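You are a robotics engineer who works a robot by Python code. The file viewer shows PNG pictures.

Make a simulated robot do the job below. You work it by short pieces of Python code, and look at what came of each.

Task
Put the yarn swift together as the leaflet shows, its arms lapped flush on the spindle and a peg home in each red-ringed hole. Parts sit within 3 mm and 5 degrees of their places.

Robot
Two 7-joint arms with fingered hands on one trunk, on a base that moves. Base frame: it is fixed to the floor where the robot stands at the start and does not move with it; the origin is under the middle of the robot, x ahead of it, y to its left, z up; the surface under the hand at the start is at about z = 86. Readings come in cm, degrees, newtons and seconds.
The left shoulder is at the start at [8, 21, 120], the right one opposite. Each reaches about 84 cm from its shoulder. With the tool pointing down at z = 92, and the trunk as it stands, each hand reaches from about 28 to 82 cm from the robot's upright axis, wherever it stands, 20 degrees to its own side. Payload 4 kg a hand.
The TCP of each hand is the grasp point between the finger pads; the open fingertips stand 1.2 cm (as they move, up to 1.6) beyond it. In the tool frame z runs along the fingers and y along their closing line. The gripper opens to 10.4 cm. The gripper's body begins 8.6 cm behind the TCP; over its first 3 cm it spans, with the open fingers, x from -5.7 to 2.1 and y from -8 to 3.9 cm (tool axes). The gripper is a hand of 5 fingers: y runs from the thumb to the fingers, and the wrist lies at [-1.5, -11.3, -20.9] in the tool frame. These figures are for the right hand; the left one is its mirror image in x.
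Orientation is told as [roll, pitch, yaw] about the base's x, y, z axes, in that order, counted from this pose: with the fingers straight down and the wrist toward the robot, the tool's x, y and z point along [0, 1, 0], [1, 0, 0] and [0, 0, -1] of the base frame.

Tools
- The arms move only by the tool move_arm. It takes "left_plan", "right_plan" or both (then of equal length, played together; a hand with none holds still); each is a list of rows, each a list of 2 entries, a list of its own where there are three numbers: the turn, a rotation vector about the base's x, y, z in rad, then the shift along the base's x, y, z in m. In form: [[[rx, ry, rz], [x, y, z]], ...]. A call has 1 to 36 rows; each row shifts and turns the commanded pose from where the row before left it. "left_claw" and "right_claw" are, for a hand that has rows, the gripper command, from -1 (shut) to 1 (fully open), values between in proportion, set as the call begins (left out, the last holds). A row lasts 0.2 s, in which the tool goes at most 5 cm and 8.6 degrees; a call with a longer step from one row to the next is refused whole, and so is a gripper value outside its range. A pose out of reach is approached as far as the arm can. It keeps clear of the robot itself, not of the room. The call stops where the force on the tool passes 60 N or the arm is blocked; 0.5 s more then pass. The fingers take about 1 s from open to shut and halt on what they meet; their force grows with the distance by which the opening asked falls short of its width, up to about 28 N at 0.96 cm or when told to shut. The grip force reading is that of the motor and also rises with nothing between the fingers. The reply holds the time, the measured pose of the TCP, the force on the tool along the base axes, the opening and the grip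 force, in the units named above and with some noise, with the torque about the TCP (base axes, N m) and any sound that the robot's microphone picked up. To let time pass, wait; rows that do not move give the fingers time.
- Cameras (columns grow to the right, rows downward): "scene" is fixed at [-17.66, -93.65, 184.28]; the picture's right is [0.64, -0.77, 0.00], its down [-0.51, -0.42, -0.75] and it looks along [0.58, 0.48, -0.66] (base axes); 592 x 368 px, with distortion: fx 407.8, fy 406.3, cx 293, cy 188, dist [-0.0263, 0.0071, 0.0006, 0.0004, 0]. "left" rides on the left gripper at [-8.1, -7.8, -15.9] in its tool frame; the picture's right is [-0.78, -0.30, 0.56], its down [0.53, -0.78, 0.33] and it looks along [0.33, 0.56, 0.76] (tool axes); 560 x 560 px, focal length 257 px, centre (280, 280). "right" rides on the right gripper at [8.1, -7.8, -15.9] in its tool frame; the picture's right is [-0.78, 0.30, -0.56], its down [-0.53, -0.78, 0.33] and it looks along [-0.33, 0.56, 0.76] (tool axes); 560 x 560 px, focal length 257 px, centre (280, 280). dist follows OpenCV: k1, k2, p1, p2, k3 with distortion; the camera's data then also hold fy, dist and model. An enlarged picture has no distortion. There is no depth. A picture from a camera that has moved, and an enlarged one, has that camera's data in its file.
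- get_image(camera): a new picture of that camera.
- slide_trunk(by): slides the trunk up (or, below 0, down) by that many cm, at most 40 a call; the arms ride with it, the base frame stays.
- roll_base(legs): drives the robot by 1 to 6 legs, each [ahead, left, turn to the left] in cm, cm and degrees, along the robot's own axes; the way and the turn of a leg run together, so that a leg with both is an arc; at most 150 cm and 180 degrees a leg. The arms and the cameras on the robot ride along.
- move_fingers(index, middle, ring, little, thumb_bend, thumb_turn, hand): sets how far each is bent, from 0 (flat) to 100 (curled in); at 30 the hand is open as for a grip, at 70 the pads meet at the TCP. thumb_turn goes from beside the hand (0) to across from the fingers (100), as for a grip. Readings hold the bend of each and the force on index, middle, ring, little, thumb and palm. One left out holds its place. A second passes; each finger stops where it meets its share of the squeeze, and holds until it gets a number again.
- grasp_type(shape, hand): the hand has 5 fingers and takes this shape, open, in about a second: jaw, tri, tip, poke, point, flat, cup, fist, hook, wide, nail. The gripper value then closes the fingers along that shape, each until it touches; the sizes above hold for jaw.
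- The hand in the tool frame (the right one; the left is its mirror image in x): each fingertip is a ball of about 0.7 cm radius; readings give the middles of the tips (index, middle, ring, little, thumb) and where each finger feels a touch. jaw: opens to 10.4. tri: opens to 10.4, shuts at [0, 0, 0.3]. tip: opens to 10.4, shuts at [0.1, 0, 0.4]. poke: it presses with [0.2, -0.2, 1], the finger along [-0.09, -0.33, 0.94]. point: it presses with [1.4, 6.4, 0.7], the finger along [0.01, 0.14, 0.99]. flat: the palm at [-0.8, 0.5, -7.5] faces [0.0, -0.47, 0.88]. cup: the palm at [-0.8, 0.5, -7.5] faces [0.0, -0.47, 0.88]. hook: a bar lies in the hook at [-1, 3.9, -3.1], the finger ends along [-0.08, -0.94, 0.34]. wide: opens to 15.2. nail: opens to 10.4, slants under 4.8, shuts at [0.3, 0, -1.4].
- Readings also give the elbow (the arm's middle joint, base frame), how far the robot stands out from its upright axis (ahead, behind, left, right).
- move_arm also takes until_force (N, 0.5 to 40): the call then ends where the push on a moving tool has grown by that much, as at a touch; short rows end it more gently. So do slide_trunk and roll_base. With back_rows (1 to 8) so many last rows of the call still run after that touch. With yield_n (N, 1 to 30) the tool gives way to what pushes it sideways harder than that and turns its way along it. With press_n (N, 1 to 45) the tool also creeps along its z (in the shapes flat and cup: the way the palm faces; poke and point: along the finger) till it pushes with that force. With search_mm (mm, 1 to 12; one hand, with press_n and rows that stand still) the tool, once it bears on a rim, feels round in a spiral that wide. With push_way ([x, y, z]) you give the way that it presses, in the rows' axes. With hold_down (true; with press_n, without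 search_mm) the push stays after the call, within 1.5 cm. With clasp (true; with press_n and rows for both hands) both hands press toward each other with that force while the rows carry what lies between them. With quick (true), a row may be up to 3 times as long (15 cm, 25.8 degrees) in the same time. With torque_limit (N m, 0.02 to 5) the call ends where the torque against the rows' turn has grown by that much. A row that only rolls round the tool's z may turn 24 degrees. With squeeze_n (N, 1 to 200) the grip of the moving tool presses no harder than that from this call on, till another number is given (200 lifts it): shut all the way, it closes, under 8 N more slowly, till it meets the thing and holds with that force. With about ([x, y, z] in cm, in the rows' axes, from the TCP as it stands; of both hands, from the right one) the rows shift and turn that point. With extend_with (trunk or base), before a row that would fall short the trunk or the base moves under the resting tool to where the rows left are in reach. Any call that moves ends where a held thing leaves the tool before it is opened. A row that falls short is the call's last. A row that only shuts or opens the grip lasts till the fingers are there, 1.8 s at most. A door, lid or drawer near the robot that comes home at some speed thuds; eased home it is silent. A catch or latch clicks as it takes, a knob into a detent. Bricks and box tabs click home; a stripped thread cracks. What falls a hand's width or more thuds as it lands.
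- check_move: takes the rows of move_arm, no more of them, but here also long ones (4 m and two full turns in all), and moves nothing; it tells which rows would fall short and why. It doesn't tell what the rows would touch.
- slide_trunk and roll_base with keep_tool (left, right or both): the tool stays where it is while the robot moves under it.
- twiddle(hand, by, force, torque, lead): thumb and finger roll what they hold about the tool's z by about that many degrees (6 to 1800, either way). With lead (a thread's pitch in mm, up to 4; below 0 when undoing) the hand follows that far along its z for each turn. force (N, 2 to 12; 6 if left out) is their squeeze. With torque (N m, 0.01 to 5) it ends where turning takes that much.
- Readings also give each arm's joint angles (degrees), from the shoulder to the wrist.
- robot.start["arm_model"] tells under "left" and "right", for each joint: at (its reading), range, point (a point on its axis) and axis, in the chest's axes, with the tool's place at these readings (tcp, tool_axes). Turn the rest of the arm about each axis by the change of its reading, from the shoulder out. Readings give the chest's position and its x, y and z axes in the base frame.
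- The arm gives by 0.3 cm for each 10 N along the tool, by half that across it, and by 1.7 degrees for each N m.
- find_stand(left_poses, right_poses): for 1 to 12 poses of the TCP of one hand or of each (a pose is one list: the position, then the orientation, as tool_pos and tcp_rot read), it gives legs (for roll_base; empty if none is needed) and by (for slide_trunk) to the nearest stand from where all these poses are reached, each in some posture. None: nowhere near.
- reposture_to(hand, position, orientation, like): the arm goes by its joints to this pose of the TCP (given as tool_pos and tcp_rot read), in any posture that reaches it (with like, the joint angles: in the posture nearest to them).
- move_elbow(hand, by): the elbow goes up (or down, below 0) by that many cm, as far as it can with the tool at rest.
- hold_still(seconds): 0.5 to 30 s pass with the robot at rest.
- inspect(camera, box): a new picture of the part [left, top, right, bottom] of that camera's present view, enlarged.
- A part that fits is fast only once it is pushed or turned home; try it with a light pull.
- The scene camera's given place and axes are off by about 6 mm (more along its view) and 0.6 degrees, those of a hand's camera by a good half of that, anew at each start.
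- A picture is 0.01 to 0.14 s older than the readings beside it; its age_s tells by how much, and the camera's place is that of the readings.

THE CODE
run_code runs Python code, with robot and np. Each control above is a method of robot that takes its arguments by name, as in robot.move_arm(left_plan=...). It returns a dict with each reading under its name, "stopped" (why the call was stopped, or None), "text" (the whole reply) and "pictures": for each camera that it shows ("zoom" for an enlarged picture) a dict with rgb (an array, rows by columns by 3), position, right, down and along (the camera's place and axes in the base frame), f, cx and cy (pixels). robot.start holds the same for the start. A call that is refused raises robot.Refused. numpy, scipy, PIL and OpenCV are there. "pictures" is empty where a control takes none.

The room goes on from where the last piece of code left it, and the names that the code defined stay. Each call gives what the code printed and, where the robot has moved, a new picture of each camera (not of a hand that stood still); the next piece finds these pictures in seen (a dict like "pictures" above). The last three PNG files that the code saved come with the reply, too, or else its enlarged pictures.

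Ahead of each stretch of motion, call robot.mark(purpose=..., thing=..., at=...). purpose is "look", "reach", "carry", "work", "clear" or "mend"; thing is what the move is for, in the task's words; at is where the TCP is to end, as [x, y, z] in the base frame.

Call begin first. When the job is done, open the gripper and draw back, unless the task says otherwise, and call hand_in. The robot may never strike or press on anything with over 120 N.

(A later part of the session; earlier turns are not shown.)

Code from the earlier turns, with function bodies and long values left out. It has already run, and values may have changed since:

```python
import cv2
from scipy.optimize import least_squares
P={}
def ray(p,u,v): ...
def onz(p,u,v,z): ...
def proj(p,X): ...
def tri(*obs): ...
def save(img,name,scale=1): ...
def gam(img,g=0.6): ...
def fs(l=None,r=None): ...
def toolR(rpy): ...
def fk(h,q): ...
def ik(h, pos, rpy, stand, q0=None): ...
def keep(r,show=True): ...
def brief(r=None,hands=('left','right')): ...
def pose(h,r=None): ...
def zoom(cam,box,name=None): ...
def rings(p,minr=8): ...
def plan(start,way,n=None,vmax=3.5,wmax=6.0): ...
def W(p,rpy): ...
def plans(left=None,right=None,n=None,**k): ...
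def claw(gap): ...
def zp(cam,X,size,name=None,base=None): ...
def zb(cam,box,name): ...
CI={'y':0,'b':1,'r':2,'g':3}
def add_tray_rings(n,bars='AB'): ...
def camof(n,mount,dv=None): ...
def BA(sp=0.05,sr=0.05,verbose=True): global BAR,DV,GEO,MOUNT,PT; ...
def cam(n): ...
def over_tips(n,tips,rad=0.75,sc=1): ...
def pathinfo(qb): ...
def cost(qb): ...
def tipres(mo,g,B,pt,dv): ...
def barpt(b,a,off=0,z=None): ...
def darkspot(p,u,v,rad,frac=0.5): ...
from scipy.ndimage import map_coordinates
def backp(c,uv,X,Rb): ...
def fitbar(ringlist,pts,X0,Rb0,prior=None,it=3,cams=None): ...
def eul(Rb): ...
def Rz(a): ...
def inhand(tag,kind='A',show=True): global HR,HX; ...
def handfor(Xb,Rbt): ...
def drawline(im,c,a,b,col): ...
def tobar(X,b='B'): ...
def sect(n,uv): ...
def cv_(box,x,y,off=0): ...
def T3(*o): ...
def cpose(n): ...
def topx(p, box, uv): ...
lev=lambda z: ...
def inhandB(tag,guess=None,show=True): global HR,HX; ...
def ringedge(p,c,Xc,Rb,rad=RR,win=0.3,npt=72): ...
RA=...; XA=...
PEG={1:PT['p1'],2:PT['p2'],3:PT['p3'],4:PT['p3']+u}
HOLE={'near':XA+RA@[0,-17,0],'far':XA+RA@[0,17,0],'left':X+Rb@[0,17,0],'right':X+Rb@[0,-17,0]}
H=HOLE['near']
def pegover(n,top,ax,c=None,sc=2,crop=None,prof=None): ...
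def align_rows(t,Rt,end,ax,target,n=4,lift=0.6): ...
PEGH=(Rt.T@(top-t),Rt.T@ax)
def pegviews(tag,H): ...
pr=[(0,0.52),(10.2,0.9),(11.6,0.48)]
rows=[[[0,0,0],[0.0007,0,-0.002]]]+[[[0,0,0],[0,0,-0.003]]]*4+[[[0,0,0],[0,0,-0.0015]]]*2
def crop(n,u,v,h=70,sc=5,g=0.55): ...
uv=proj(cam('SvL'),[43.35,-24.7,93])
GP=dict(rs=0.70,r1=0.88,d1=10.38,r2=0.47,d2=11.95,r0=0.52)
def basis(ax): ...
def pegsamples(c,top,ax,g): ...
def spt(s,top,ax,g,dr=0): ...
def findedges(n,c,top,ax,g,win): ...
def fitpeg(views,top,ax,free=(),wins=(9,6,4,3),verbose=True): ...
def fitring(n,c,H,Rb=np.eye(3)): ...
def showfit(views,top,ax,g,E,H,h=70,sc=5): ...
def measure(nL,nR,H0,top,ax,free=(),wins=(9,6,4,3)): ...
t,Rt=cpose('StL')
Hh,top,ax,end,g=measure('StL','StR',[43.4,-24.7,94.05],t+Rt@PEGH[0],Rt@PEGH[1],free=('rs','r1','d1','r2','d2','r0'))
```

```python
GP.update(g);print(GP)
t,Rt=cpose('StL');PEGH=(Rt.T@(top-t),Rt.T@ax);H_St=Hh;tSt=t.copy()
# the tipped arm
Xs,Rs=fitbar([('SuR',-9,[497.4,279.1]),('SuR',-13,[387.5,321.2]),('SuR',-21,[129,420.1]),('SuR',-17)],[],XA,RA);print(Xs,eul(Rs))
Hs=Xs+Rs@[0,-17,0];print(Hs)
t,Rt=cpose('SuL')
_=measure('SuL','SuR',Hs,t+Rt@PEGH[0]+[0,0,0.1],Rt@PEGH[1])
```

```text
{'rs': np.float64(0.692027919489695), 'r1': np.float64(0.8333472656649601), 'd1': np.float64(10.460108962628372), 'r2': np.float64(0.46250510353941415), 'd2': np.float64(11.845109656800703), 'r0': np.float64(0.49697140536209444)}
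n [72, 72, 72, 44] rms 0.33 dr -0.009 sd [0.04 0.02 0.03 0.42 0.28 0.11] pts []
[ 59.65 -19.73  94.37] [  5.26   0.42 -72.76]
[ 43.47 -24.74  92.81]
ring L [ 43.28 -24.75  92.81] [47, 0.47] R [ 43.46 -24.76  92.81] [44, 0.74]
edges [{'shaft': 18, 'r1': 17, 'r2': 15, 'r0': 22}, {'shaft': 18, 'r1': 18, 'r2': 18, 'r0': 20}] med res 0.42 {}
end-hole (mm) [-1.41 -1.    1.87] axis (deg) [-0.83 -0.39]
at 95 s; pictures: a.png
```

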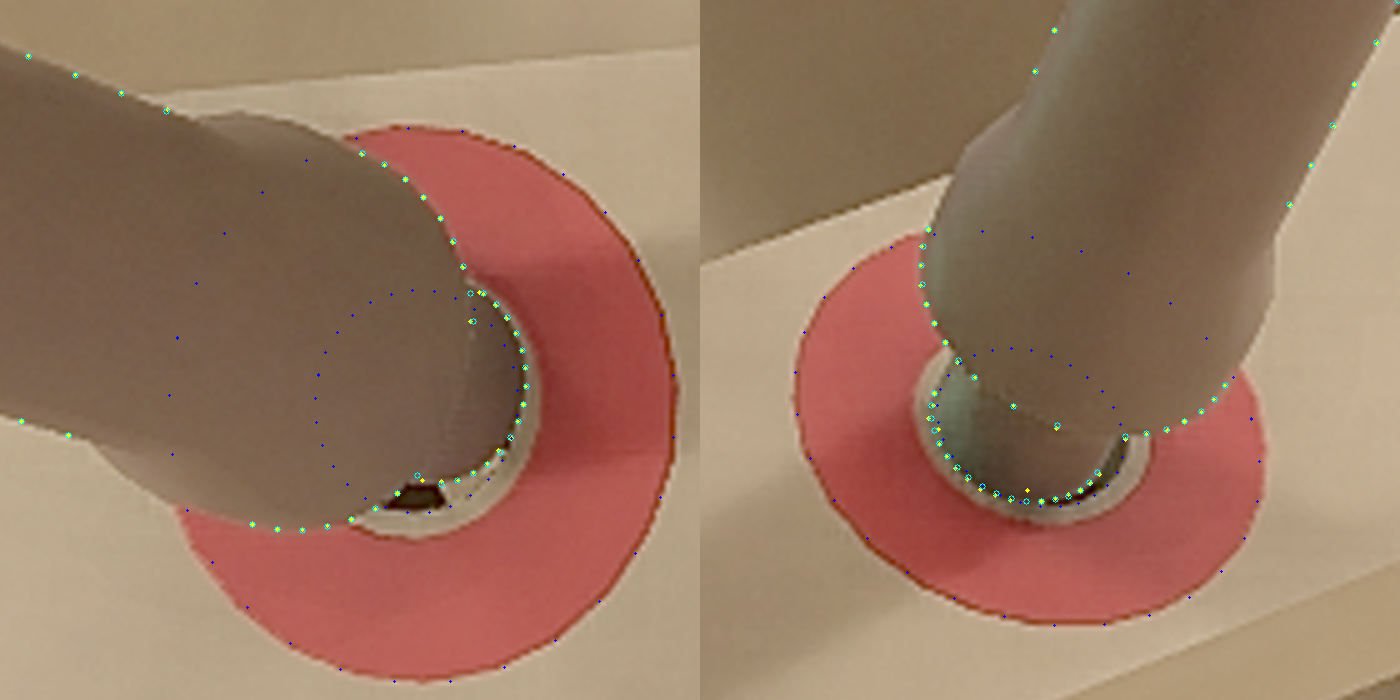

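```python
t,Rt=cpose('SuL');dv=tSt+[0.18,0.06,0.08]-t;print(dv)
robot.mark(purpose="mend",thing="first peg: ease off the rim and centre it",at=(pose('left')[0]+dv).tolist())
rows=[[[0,0,0],[0,0,dv[2]*f/100]] for f in (0.2,0.3,0.3)]+[[[0,0,0],[dv[0]/200,dv[1]/200,dv[2]*0.1/100]]]*2
r=keep(robot.move_arm(left_plan=rows))
top,ax=pegviews('Sw',H)
Hh,top,ax,end,g=measure('SwL','SwR',H_St,top,ax)
Xs,Rs=fitbar([('SwR',-9),('SwR',-13),('SwR',-21),('SwR',-17)],[],[59.7,-19.72,94.05],Rz(-72.8));print(Xs,eul(Rs))
```

```text
[0.15 0.13 1.49]
t 96.2 stopped None base [8.29, -2.86, -0.1] chest [8.21, -2.55, 134.0]
left [43.73, -24.49, 103.43] [0.5, -1.5, -50.3] F [0.3, -0.2, 0.2] T [-0.02, 0.0, 0.01] gap 0.38 ff [6.1, 3.8, 0.0, 0.0, 7.5, 0.1] q [-77.4, 34.6, 28.0, 88.1, -14.9, -79.7, -4.8]
right [39.9, -46.21, 116.12] [0.2, 0.0, 45.1] F [0.6, -0.2, -0.2] T [-0.05, -0.01, 0.01] gap 10.36 ff [0.0, 0.0, 0.0, 0.1, 0.0, 0.0] q [98.2, 59.6, -50.4, 98.7, 93.6, -108.1, -49.4]
pred end [ 43.35 -24.56  94.59] axis [-0. -0. -1.]
ring L [ 43.44 -24.67  94.05] [44, 0.16] R [ 43.53 -24.71  94.05] [46, 0.17]
edges [{'shaft': 18, 'r1': 15, 'r2': 13, 'r0': 22}, {'shaft': 17, 'r1': 18, 'r2': 17, 'r0': 20}] med res 0.59 {}
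end-hole (mm) [ 0.64 -0.15  3.58] axis (deg) [-0.14 -0.88]
n [72, 72, 72, 45] rms 0.39 dr -0.006 sd [0.05 0.03 0.04 0.36 0.25 0.11] pts []
[ 59.82 -19.65  94.14] [  0.71   0.43 -72.92]
at 96 s; pictures: scene, left, a.png
```

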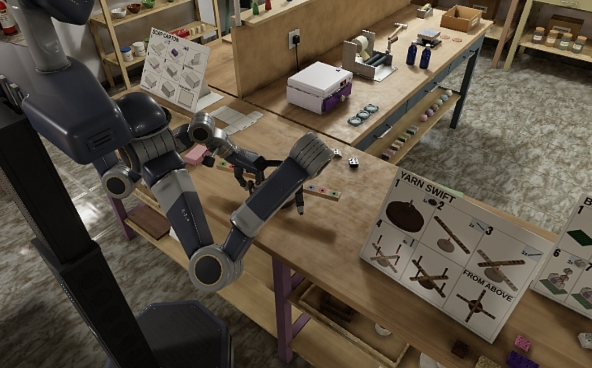

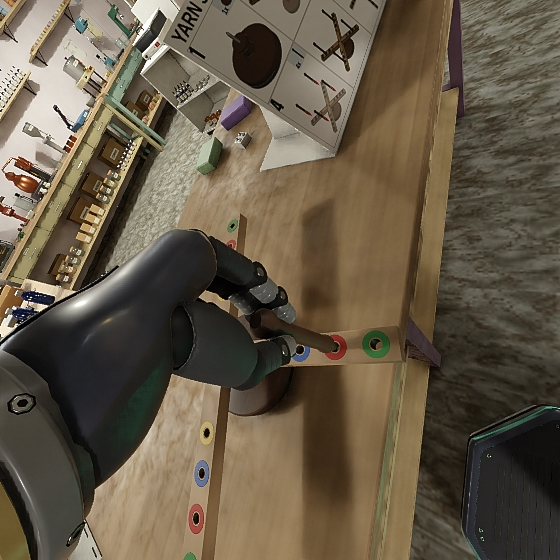

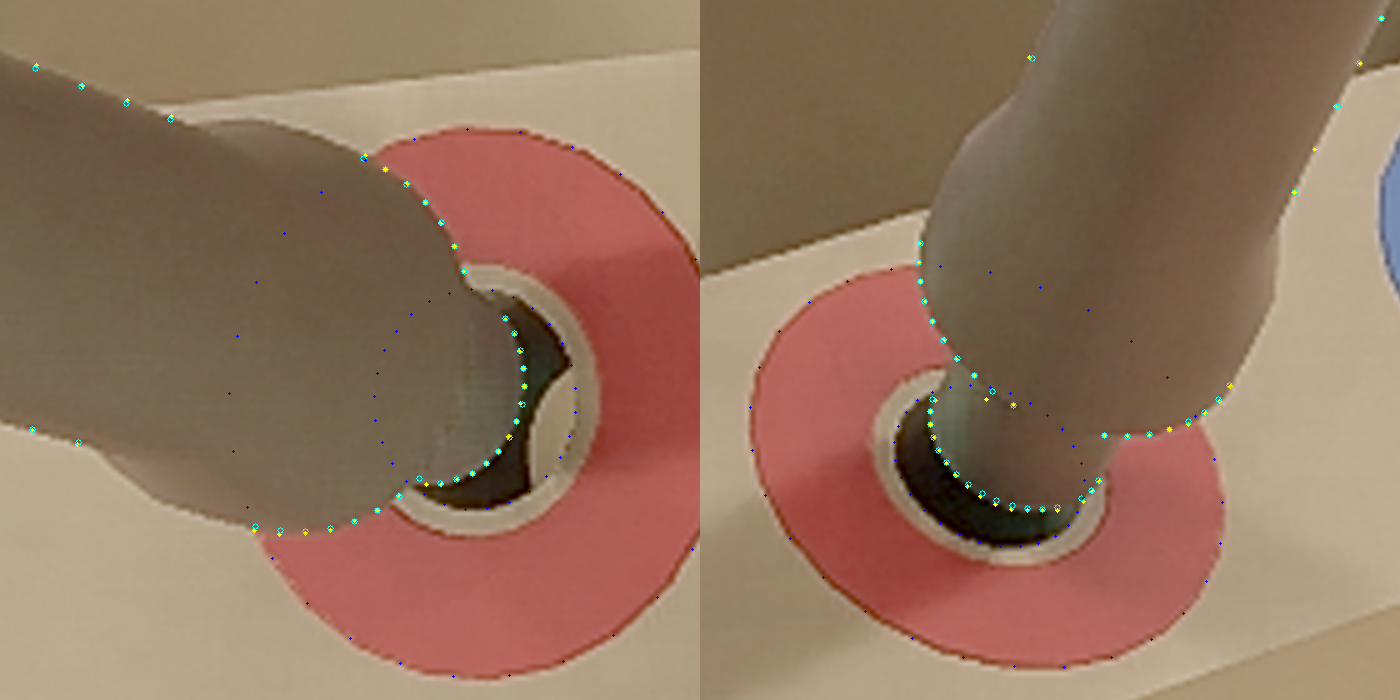

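```python
t,Rt=cpose('SwL');PEGH=(Rt.T@(top-t),Rt.T@ax)
robot.mark(purpose="carry",thing="first peg into the near red-ringed hole",at=(pose('left')[0]-[0,0,1.75]).tolist())
rows=[[[0,0,0],[-0.0005,0.00015,-0.001]]]+[[[0,0,0],[0,0,-0.002]]]*4
r=keep(robot.move_arm(left_plan=rows,until_force=4))
top,ax=pegviews('Sx',H)
def armR(n,which,sgn,X0,R0_):
    Xs,Rs=X0,R0_;gs=[]
    for c_,u,v,e,*_ in rings(P[n]):
        a=sgn*(9+4*CI[c_])
        if e<0.5 and np.linalg.norm(proj(cam(n),Xs+Rs@[0,a,0])-[u,v])<60: gs.append((n,a,[u,v]))
    Xs,Rs=fitbar(gs+[(n,sgn*17)],[],Xs,Rs);print(which,Xs,eul(Rs),'red hole',Xs+Rs@[0,sgn*17,0]);return Xs,Rs
Xs,Rs=armR('SxR','near',-1,Xs,Rs)
uv=proj(cam('SxL'),Hh);uv2=proj(cam('SxR'),Hh)
save(np.hstack([crop('SxL',int(uv[0]),int(uv[1])),crop('SxR',int(uv2[0]),int(uv2[1]))]),'a.png')
```

```text
t 97.8 stopped None base [8.29, -2.86, -0.1] chest [8.2, -2.54, 134.0]
left [43.59, -24.46, 102.47] [0.5, -1.5, -50.3] F [-0.4, -0.2, 0.5] T [0.01, -0.04, 0.0] gap 0.28 ff [6.9, 3.4, 0.1, 0.0, 7.9, 0.0] q [-77.5, 33.5, 28.1, 87.5, -14.5, -78.2, -4.4]
right [39.89, -46.2, 116.13] [0.2, 0.0, 45.1] F [-0.6, 0.0, 0.3] T [-0.01, -0.02, 0.01] gap 10.36 ff [0.1, 0.1, 0.0, 0.0, 0.0, 0.0] q [98.2, 59.6, -50.4, 98.7, 93.6, -108.1, -49.4]
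pred end [ 43.58 -24.69  93.52] axis [ 0.   -0.02 -1.  ]
n [72, 72, 72, 31] rms 0.41 dr -0.004 sd [0.05 0.03 0.04 0.37 0.27 0.11] pts []
near [ 59.84 -19.64  94.13] [  0.79   0.35 -72.54] red hole [ 43.63 -24.74  93.9 ]
at 98 s; pictures: scene, left, a.png
```

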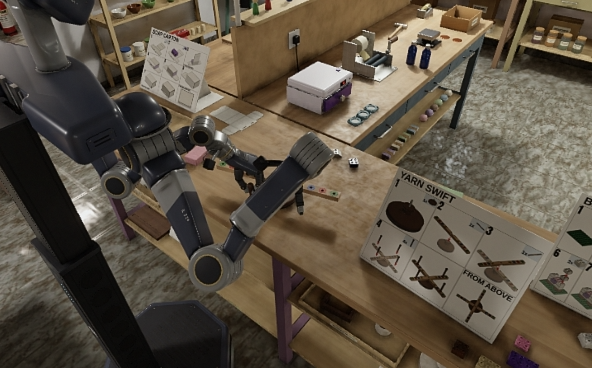

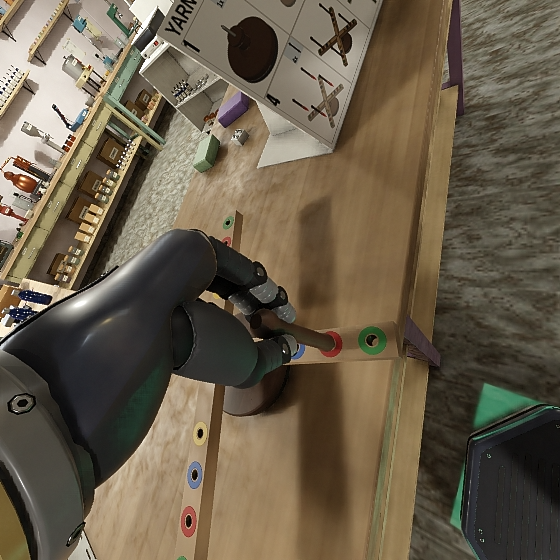

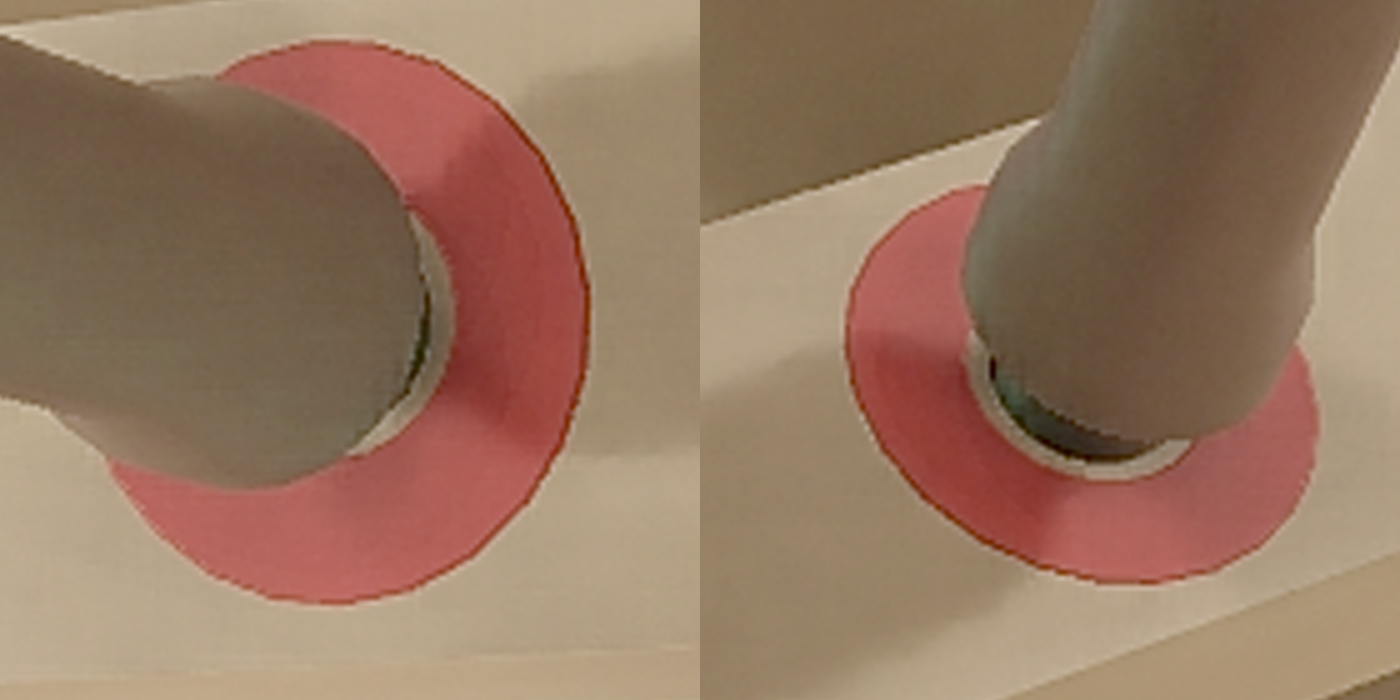

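```python
rows=[[[0,0,0],[0,0,-0.0025]]]*3+[[[0,0,0],[0,0,-0.002]]]
r=keep(robot.move_arm(left_plan=rows,until_force=4))
top,ax=pegviews('Sy',H)
Xs,Rs=armR('SyR','near',-1,Xs,Rs);Hs=Xs+Rs@[0,-17,0]
Hh,top,ax,end,g=measure('SyL','SyR',Hs,top,ax);print('shoulder above the arm (mm)',((top+ax*GP['d1'])-Hh)*10)
```

```text
t 98.9 stopped None base [8.29, -2.86, -0.1] chest [8.2, -2.55, 134.0]
left [43.76, -24.45, 101.65] [0.5, -1.5, -50.3] F [0.1, -0.2, 1.1] T [0.0, 0.0, -0.01] gap 0.28 ff [7.0, 3.4, 0.1, 0.0, 8.0, 0.0] q [-77.5, 32.5, 28.2, 87.0, -14.1, -76.8, -4.1]
right [39.89, -46.21, 116.12] [0.2, 0.0, 45.1] F [0.1, 0.1, -0.6] T [0.0, -0.01, -0.02] gap 10.36 ff [0.0, 0.1, 0.1, 0.1, 0.0, 0.0] q [98.2, 59.6, -50.4, 98.7, 93.6, -108.1, -49.4]
pred end [ 43.46 -24.77  92.51] axis [-0.   -0.02 -1.  ]
n [72, 72, 72, 25] rms 0.38 dr -0.006 sd [0.05 0.03 0.04 0.38 0.27 0.11] pts []
near [ 59.83 -19.65  94.16] [  1.23   0.4  -72.5 ] red hole [ 43.62 -24.76  93.79]
ring L [ 43.48 -24.93  93.79] [31, 0.16] R [ 43.62 -24.76  93.79] [25, 0.14]
edges [{'shaft': 18, 'r1': 21, 'r2': 1, 'r0': 24}, {'shaft': 18, 'r1': 21, 'r2': 15, 'r0': 19}] med res 0.89 {}
end-hole (mm) [  0.16  -0.24 -13.49] axis (deg) [ 0.04 -1.96]
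shoulder above the arm (mm) [0.14 0.23 0.35]
at 99 s; pictures: scene, left, a.png
```

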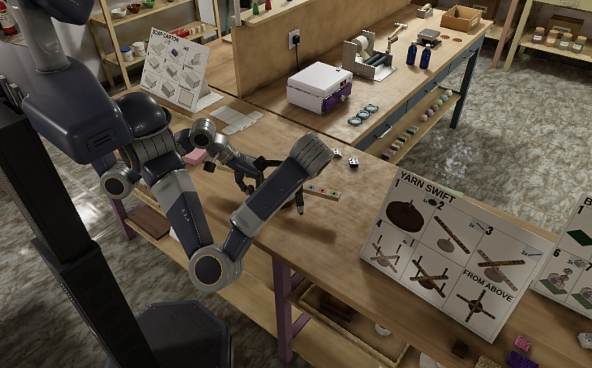

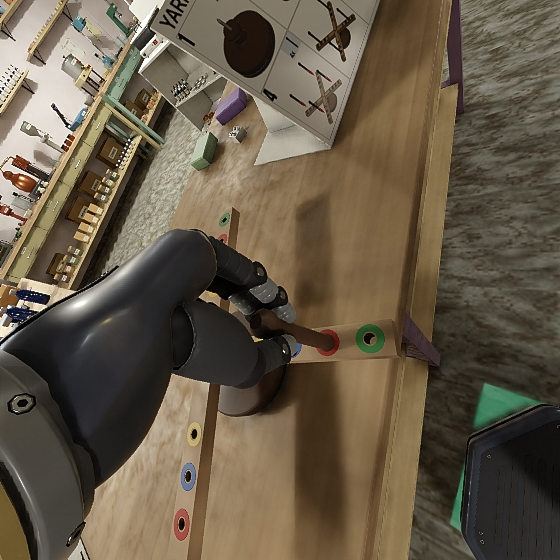

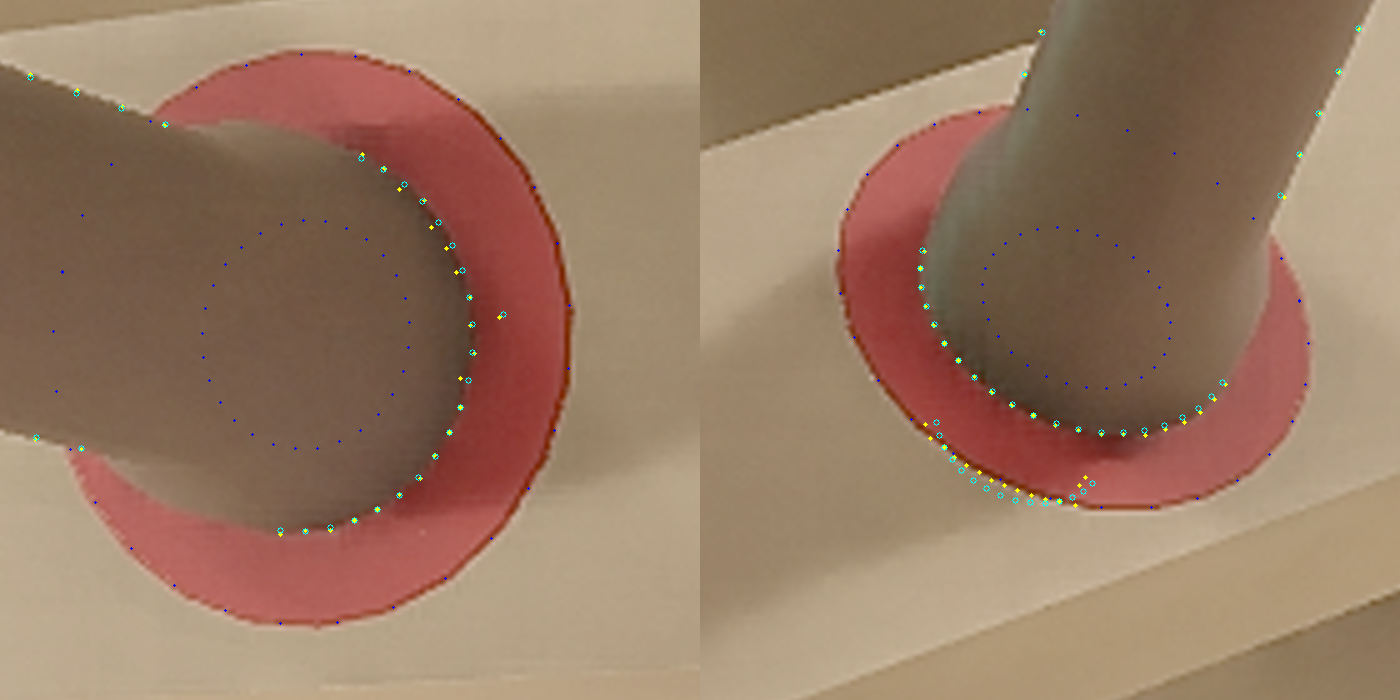

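```python
def release(thing):
    t,Rt=pose('left')
    robot.mark(purpose="clear",thing=thing,at=(t+[0,0,7.5]).tolist())
    keep(robot.move_arm(left_plan=[[[0,0,0],[0,0,0]]],left_claw=claw(5.2)),False)
    return t,Rt
t,Rt=release("first peg in its hole")
r=keep(robot.move_arm(**plans(left=[(t+[0,0,7.5],Rt)],vmax=2.6)))
zb('left',[270,290,390,410],'Lz1')
robot.mark(purpose="reach",thing="second peg in the block",at=[PEG[3][0],PEG[3][1],96.1])
r=keep(robot.roll_base(legs=[[0,-8.5,0]]))
d=plans(left=[W([50,-12,109.5],[0,0,-33]),W([53,25,108],[0,0,12]),W([PEG[3][0]+0.5,PEG[3][1]-6,105],[0,0,42]),W([PEG[3][0],PEG[3][1],103],[0,0,45])],vmax=4.2,wmax=7)
c_=robot.check_move(**d);print(len(d['left_plan']),c_['text'])
if c_['text'].startswith('every'):
    r=keep(robot.move_arm(**d));print(r['left_elbow'])
    cl=robot.get_image(camera='left')['pictures'];zp('left',PEG[3]-[0,0,3],110,'Lz2',base=cl)
    print(proj(cam('Lz2'),PEG[3]))
    save(np.hstack([gam(P[n]['rgb']) for n in ('Lz1','Lz2')]),'a.png')
```

```text
t 102.2 stopped None base [8.29, -2.86, -0.1] chest [8.22, -2.55, 134.0]
left [43.72, -24.47, 109.25] [0.4, -1.5, -50.3] F [-0.4, -0.2, 0.2] T [0.0, -0.01, 0.03] gap 5.12 ff [0.0, 0.0, 0.1, 0.0, 0.0, 0.0] q [-76.4, 41.7, 26.6, 90.7, -17.4, -88.7, -6.7]
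right [39.9, -46.2, 116.13] [0.2, 0.0, 45.1] F [0.1, -0.8, 0.1] T [0.02, -0.01, -0.03] gap 10.36 ff [0.1, 0.1, 0.0, 0.0, 0.1, 0.0] q [98.2, 59.6, -50.4, 98.8, 93.6, -108.1, -49.4]
t 103.9 stopped None base [8.38, -10.42, -0.0] chest [8.2, -11.23, 134.0]
left [43.62, -33.26, 109.2] [0.5, -1.5, -50.3] F [-0.4, -0.6, -0.1] T [-0.01, -0.04, 0.0] gap 5.12 ff [0.0, 0.0, 0.1, 0.0, 0.0, 0.0] q [-76.5, 41.7, 26.6, 90.6, -17.4, -88.6, -6.6]
right [39.88, -54.63, 116.06] [0.2, -0.1, 45.1] F [0.2, 0.2, 1.1] T [-0.02, -0.01, -0.03] gap 10.36 ff [0.0, 0.0, 0.1, 0.1, 0.0, 0.0] q [98.2, 59.6, -50.4, 98.9, 93.7, -108.1, -49.3]
29 every row is in reach
left fingertips at the last pose, as now bent (base frame): [[53.3, 68.2, 102.6], [52.0, 69.5, 102.6], [48.1, 67.8, 108.6], [47.2, 68.6, 109.2], [47.9, 64.1, 102.7]]
t 110.9 stopped None base [8.38, -10.4, -0.0] chest [8.27, -10.59, 133.83]
left [50.28, 66.61, 102.96] [0.1, -0.1, 44.9] F [-0.5, -0.2, -0.5] T [-0.01, 0.01, 0.02] gap 5.12 ff [0.0, 0.0, 0.1, 0.0, 0.1, 0.0] q [49.4, 68.8, 51.5, 34.3, -26.1, -60.3, -36.0]
right [39.9, -54.35, 116.19] [0.1, 0.0, 45.1] F [0.2, 0.5, 0.0] T [-0.04, -0.01, 0.02] gap 10.36 ff [0.2, 0.1, 0.0, 0.1, 0.1, 0.0] q [98.2, 59.8, -50.3, 98.4, 93.8, -108.3, -49.6]
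[35.07, 29.79, 122.01]
[183.81 259.71]
at 111 s; pictures: scene, right, left, a.png
```

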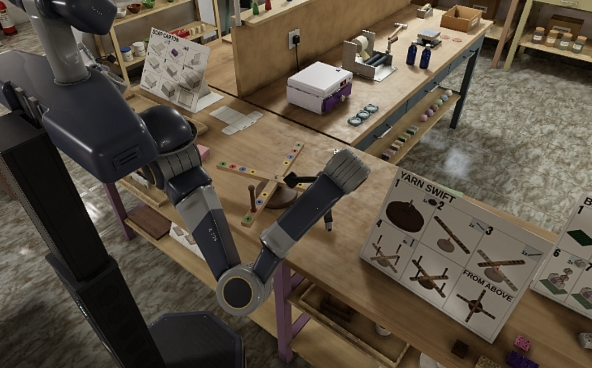

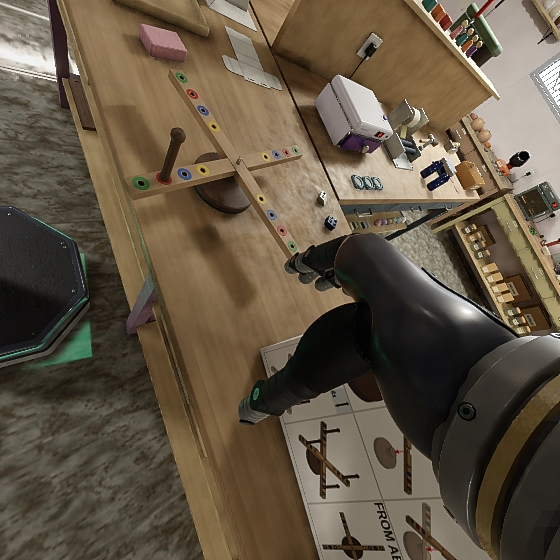

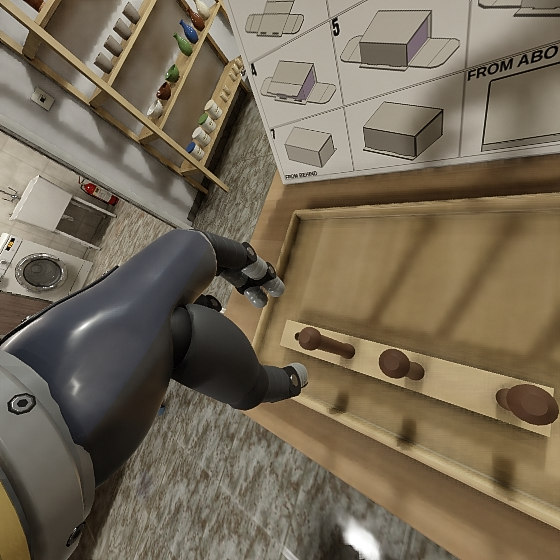

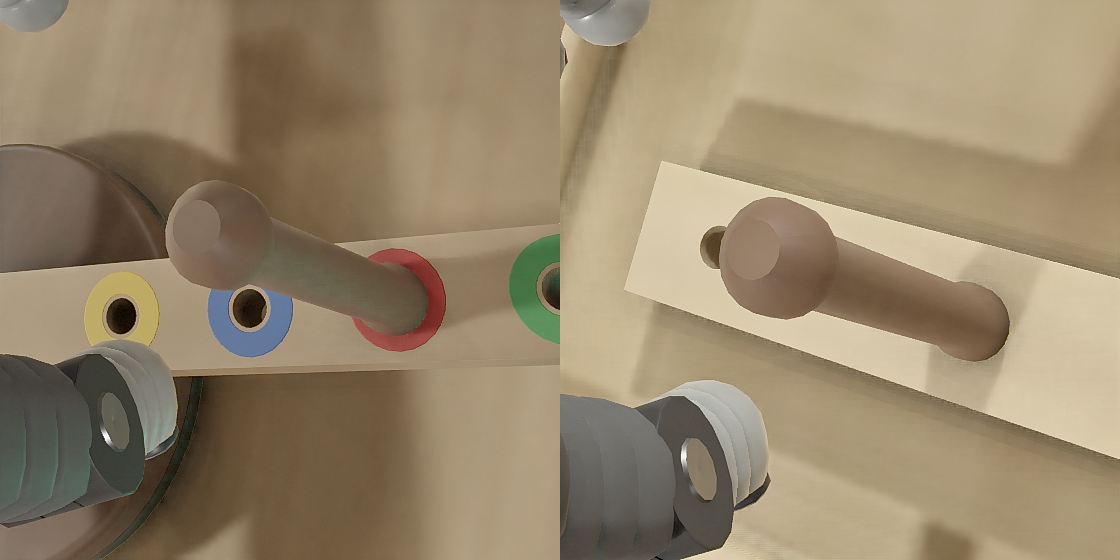

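```python
def crosspose(tag):
    global HOLE,XU,RU
    cr=robot.get_image(camera='right')['pictures']
    zp('right',XU+RU@[0,-14,0],94,tag+'a',base=cr);zp('right',XU+RU@[0,15,0],94,tag+'b',base=cr)
    gs=[]
    for n,sg in ((tag+'a',-1),(tag+'b',1)):
        for c_,u,v,e,*_ in rings(P[n]):
            a=sg*(9+4*CI[c_])
            if e<0.5 and np.linalg.norm(proj(cam(n),XU+RU@[0,a,0])-[u,v])<45: gs.append((n,a,[u,v]))
    XU,RU=fitbar(gs,[],XU,RU,prior=lambda X,R:[(X[2]-94.05)/0.03]);print('upper',XU,eul(RU))
    HOLE={'near':XU+RU@[-17,0,0],'far':XU+RU@[17,0,0],'left':XU+RU@[0,17,0],'right':XU+RU@[0,-17,0]};print(HOLE)
XU,RU=np.array([59.68,-19.68,94.05]),Rz(17.4)
crosspose('C1')
def grip(n,uv,thing):
    top=onz(cam(n),*uv,99.0);t,Rt=cpose(n);G=np.array([top[0],top[1],96.1])+Rz(45)@[0.2,0,0];print('top',top,'G',G)
    keep(robot.move_arm(left_plan=plan((t,Rt),[W(G+[0,0,3.5],[0,0,45]),W(G,[0,0,45])],n=5)),False)
    r=keep(robot.move_arm(left_plan=[[[0,0,0],[0,0,0]]],left_claw=-1,squeeze_n=12));print(r.get('left_touch'))
    tc=r.get('left_touch');return tc is not None and tc[4] is not None and (tc[0] is not None or tc[1] is not None)
def carry(way,H,thing):
    t,Rt=pose('left')
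    robot.mark(purpose="carry",thing=thing,at=[H[0],H[1],101.6])
    up=[[[0,0,0],[0,0,x/100]] for x in (0.4,0.8,1.3)]
    rows=up+plan((t+[0,0,2.5],Rt),[(t+[0,0,9],Rt)]+way,vmax=4.3,wmax=7)
    c_=robot.check_move(left_plan=rows);print(len(rows),c_['text'][:200])
    if c_['text'].startswith('every'):
        r=keep(robot.move_arm(left_plan=rows));print(r.get('left_touch'),r['left_elbow']);return True
H=HOLE['right']
if grip('Lz2',(192.5,249),'second peg'):
    ok=carry([W([52,62,109.5],[0,0,42]),W([60,35,109.5],[0,0,18]),W([63,-10,108],[0,0,-22]),W([H[0],H[1],104.8],[0,0,-40])],H,"second peg to the right red-ringed hole")
    if ok:
        top,ax=pegviews('Ta',H)
        save(np.hstack([pegover('TaL',top,ax,prof=pr,sc=1),pegover('TaR',top,ax,prof=pr,sc=1)]),'a.png')
```

```text
n [72, 72, 72, 72] rms 0.37 dr -0.011 sd [0.03 0.03 0.03 0.06 0.16 0.06] pts []
upper [ 59.88 -19.39  94.06] [ 0.24 -0.07 17.53]
{'near': array([ 43.67, -24.51,  94.04]), 'far': array([ 76.09, -14.26,  94.08]), 'left': array([54.76, -3.18, 94.13]), 'right': array([ 65.  , -35.6 ,  93.99])}
top [50.5  66.36 99.  ] G [50.64 66.5  96.1 ]
t 114.1 stopped None base [8.38, -10.4, -0.0] chest [8.27, -10.57, 133.82]
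left [50.49, 66.53, 96.09] [0.1, 0.0, 44.9] F [0.0, 0.7, 0.0] T [0.0, 0.01, 0.0] gap 0.41 ff [0.9, 0.7, 0.1, 0.0, 1.4, 0.1] q [52.8, 65.2, 51.1, 24.4, -24.7, -49.6, -36.0]
right [39.9, -54.34, 116.19] [0.1, 0.0, 45.1] F [0.7, 0.0, 0.8] T [0.04, -0.03, 0.0] gap 10.36 ff [0.1, 0.0, 0.1, 0.0, 0.0, 0.1] q [98.2, 59.8, -50.3, 98.4, 93.8, -108.3, -49.6]
[[-0.43, 0.34, 0.48], [0.52, 0.45, 0.43], None, None, [0.0, -0.7, 0.42]]
34 every row is in reach
left fingertips at the last pose, as now bent (base frame): [[64.9, -36.6, 104.3], [66.4, -35.6, 104.4], [66.1, -33.2, 110.4], [66.8, -32.2, 111.0], [64.0, -34.6, 104.4]]
t 122.0 stopped None base [8.38, -10.4, -0.0] chest [8.29, -11.05, 133.92]
left [65.15, -35.64, 104.69] [0.0, -0.4, -39.8] F [0.1, 0.9, 0.3] T [-0.02, 0.0, -0.02] gap 0.44 ff [2.8, 8.6, 0.1, 0.0, 8.3, 0.0] q [-50.8, 65.5, 28.9, 35.9, -22.4, -60.3, -6.4]
right [39.83, -54.58, 116.06] [0.2, 0.0, 45.1] F [0.3, 0.0, -0.2] T [-0.03, 0.01, -0.03] gap 10.36 ff [0.0, 0.0, 0.0, 0.1, 0.1, 0.1] q [98.3, 59.5, -50.4, 98.8, 93.7, -108.2, -49.5]
[[-0.37, 0.46, 0.31], [0.7, 0.71, 0.45], None, None, [0.11, -0.51, 0.33]] [32.09, -10.92, 119.91]
pred end [ 64.77 -35.73  95.66] axis [-0.02 -0.01 -1.  ]
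at 122 s; pictures: scene, left, a.png
```

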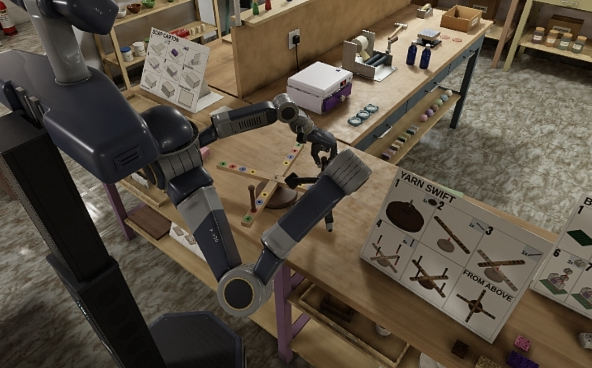

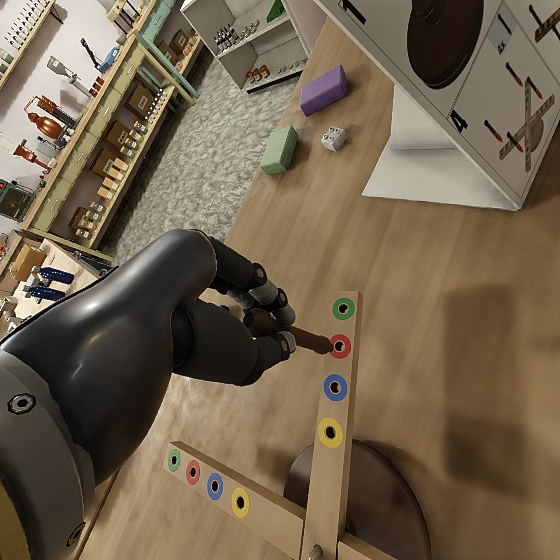

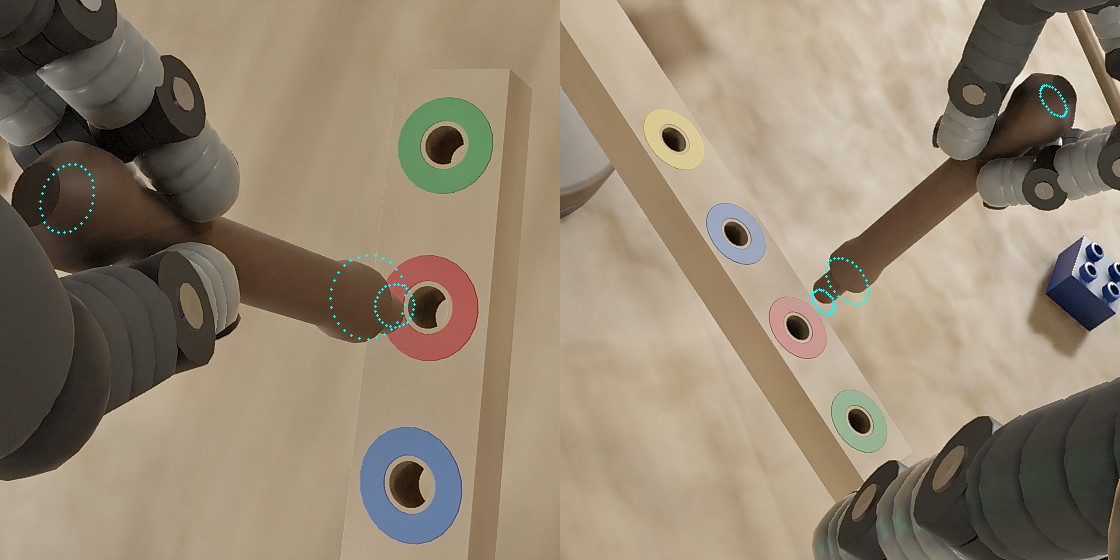

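```python
def guess(tag,H,tl,tr,el,er):
    cL,cR=cam(tag+'L'),cam(tag+'R')
    HL=fitring(tag+'L',cL,H[0])[0];HR_=fitring(tag+'R',cR,H[1])[0];cR=dict(cR,position=cR['position']+HL-HR_)
    top,e1=tri((cL,*tl),(cR,*tr));end,e2=tri((cL,*el),(cR,*er));print(top,e1,end,e2,np.linalg.norm(end-top))
    ax=(end-top)/np.linalg.norm(end-top);return end-ax*GP['d2'],ax
def ringguess(n,H):
    best=None
    for c_,u,v,e,*_ in rings(P[n]):
        pass
def measure2(tag,uvL,uvR,top,ax,z=94.05,wins=(9,6,4,3),H0=None):
    nL,nR=tag+'L',tag+'R';cL,cR=cam(nL),cam(nR)
    HL,*a=fitring(nL,cL,onz(cL,*uvL,z) if uvL else H0[0]);HR_,*b=fitring(nR,cR,onz(cR,*uvR,z) if uvR else H0[1]);print('ring L',HL,a,'R',HR_,b)
    cR=dict(cR,position=cR['position']+HL-HR_);views=[(nL,cL),(nR,cR)]
    top,ax,g,E=fitpeg(views,top,ax,(),wins);end=top+ax*g['d2']
    print('end-hole (mm)',(end-HL)*10,'axis (deg)',np.degrees(ax[:2]),'shoulder (mm)',(top+ax*g['d1']-HL)*10);showfit(views,top,ax,g,E,HL)
    return (HL,HR_),top,ax,end
HH=(onz(cam('TaL'),427,308,94.05),onz(cam('TaR'),238,327,94.05))
top,ax=guess('Ta',HH,(37,197),(497,91),(386,312),(265,293))
HH,top,ax,end=measure2('Ta',None,None,top,ax,H0=HH)
```

```text
[ 65.63 -35.35 107.31] [0.08 0.08] [ 64.96 -35.53  95.77] [0.04 0.04] 11.559871593562379
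ring L [ 64.79 -35.96  94.05] [59, 0.16] R [ 64.89 -35.76  94.05] [72, 0.27]
edges [{'shaft': 17, 'r1': 17, 'r2': 16, 'r0': 20}, {'shaft': 18, 'r1': 19, 'r2': 18, 'r0': 21}] med res 0.43 {}
end-hole (mm) [ 1.74  4.75 16.82] axis (deg) [-2.82 -0.11] shoulder (mm) [ 2.42  4.78 30.65]
at 122 s; pictures: a.png
```

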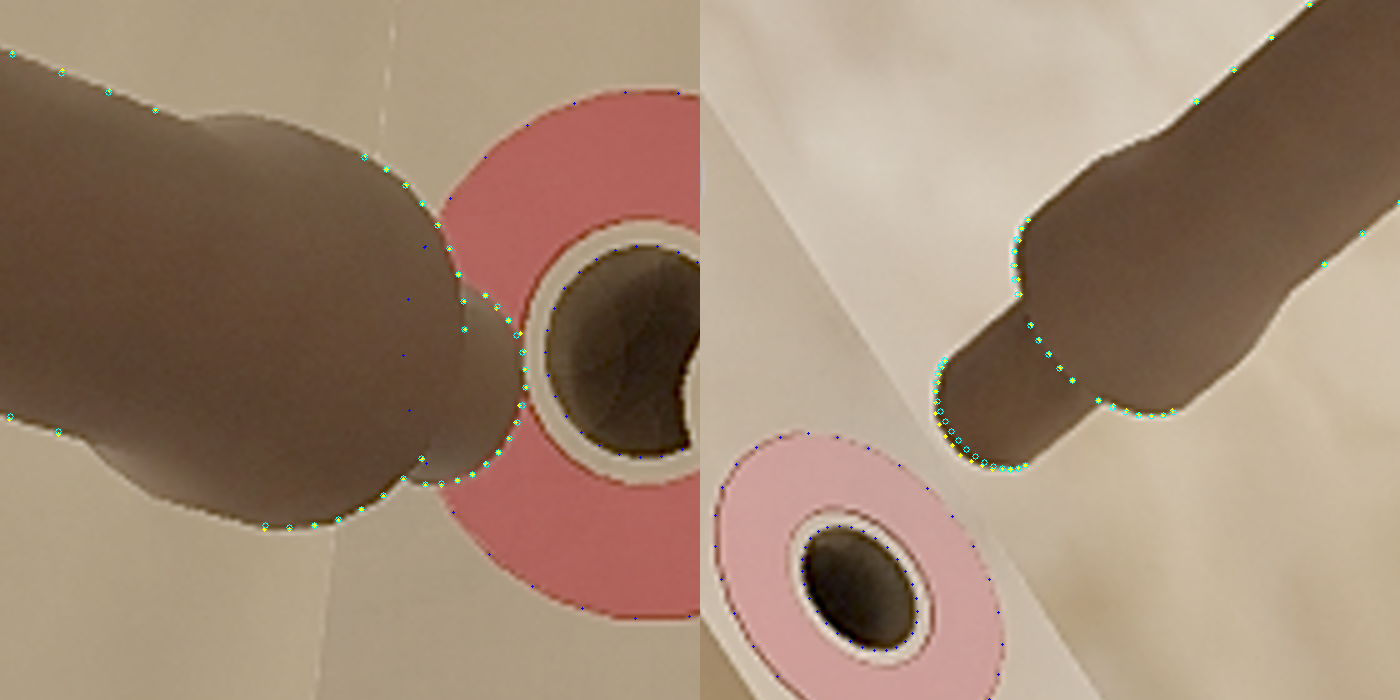

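```python
def approach(tag,tag2,HH,top,ax,end,h=0.42):
    global PEGH
    t,Rt=cpose(tag+'L');PEGH=(Rt.T@(top-t),Rt.T@ax)
    rows,tn=align_rows(t,Rt,end,ax,HH[0]+[0,0,h],n=4,lift=0.3)
    keep(robot.move_arm(left_plan=rows))
    top,ax=pegviews(tag2,HH[1])
    return measure2(tag2,None,None,top,ax,H0=HH,wins=(12,8,5,3))
HH,top,ax,end=approach('Ta','Tb',HH,top,ax,end)
```

```text
to [ 64.5  -36.08 103.54] [  1.85  -2.42 -39.81]
t 123.2 stopped None base [8.38, -10.4, -0.0] chest [8.29, -11.05, 133.92]
left [64.46, -35.96, 103.44] [1.9, -2.2, -39.7] F [0.1, 0.3, -0.4] T [0.01, 0.0, 0.05] gap 0.44 ff [2.8, 8.6, 0.0, 0.0, 8.3, 0.1] q [-52.7, 62.6, 27.9, 38.3, -23.4, -57.7, -5.0]
right [39.84, -54.58, 116.06] [0.2, 0.0, 45.1] F [0.0, 1.2, 0.6] T [0.02, 0.03, 0.0] gap 10.36 ff [0.0, 0.0, 0.2, 0.0, 0.1, 0.0] q [98.3, 59.5, -50.4, 98.8, 93.6, -108.2, -49.5]
pred end [ 64.65 -35.99  94.45] axis [-0.  0. -1.]
ring L [ 64.63 -36.    94.05] [40, 0.14] R [ 64.91 -35.77  94.05] [47, 0.22]
edges [{'shaft': 17, 'r1': 16, 'r2': 15, 'r0': 22}, {'shaft': 18, 'r1': 19, 'r2': 18, 'r0': 24}] med res 0.4 {}
end-hole (mm) [-0.19  0.15  4.31] axis (deg) [-0.02  0.11] shoulder (mm) [-0.18  0.12 18.16]
at 123 s; pictures: scene, left, a.png
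```

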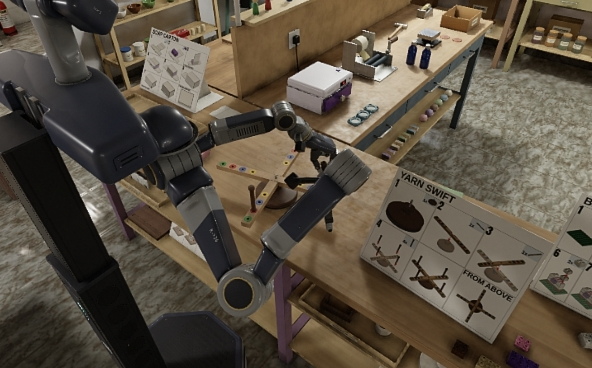

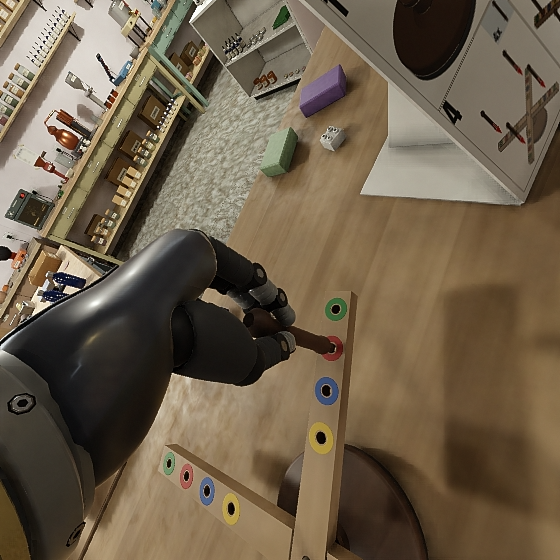

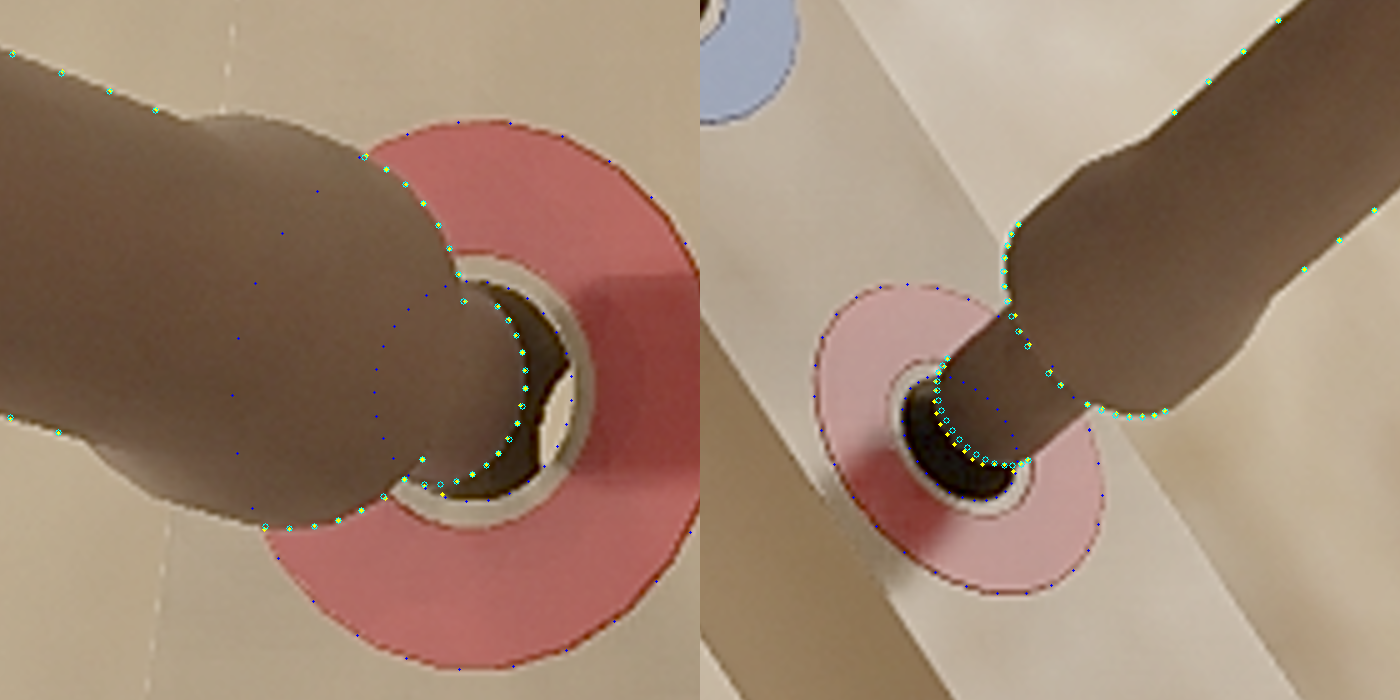

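```python
def seat(tag,tag2,HH,top,ax,end,thing,corr=1.0):
    global PEGH
    t,Rt=cpose(tag+'L');PEGH=(Rt.T@(top-t),Rt.T@ax)
    off=(HH[0]-end)*corr;dz=(top+ax*GP['d1']-HH[0])[2]+0.05
    robot.mark(purpose="carry",thing=thing,at=(pose('left')[0]+[off[0],off[1],-dz]).tolist())
    w=np.array([.06,.11,.13,.16,.17,.16,.13,.08])
    rows=[[[0,0,0],[0,0,-dz*x/100]] for x in w];rows[0][1][0]=off[0]/100;rows[0][1][1]=off[1]/100
    keep(robot.move_arm(left_plan=rows,until_force=3.5))
    top,ax=pegviews(tag2,HH[1])
    return measure2(tag2,None,None,top,ax,H0=HH,wins=(8,5,3))
HH2,top,ax,end=seat('Tb','Tc',HH,top,ax,end,"second peg into the right red-ringed hole")
```

```text
t 125.1 stopped None base [8.38, -10.4, -0.0] chest [8.28, -11.04, 133.92]
left [64.53, -36.1, 101.79] [1.9, -2.3, -39.7] F [-0.5, -0.1, -0.2] T [-0.01, 0.03, 0.01] gap 0.48 ff [3.0, 9.0, 0.1, 0.0, 8.2, 0.0] q [-52.4, 61.5, 27.8, 36.4, -23.3, -55.0, -4.5]
right [39.83, -54.58, 116.06] [0.2, 0.0, 45.1] F [0.7, 0.0, 0.1] T [0.02, 0.02, 0.03] gap 10.36 ff [0.0, 0.0, 0.1, 0.0, 0.0, 0.0] q [98.3, 59.5, -50.4, 98.8, 93.6, -108.2, -49.5]
pred end [ 64.63 -36.02  92.62] axis [ 0.  0. -1.]
ring L [ 64.64 -36.    94.05] [24, 0.14] R [ 64.92 -35.85  94.05] [12, 8.89]
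edges [{'shaft': 17, 'r1': 21, 'r2': 6, 'r0': 21}, {'shaft': 18, 'r1': 21, 'r2': 2, 'r0': 23}] med res 0.9 {}
end-hole (mm) [ -0.78   0.2  -12.61] axis (deg) [0.91 0.35] shoulder (mm) [-1.    0.11  1.24]
at 125 s; pictures: scene, left, a.png
```

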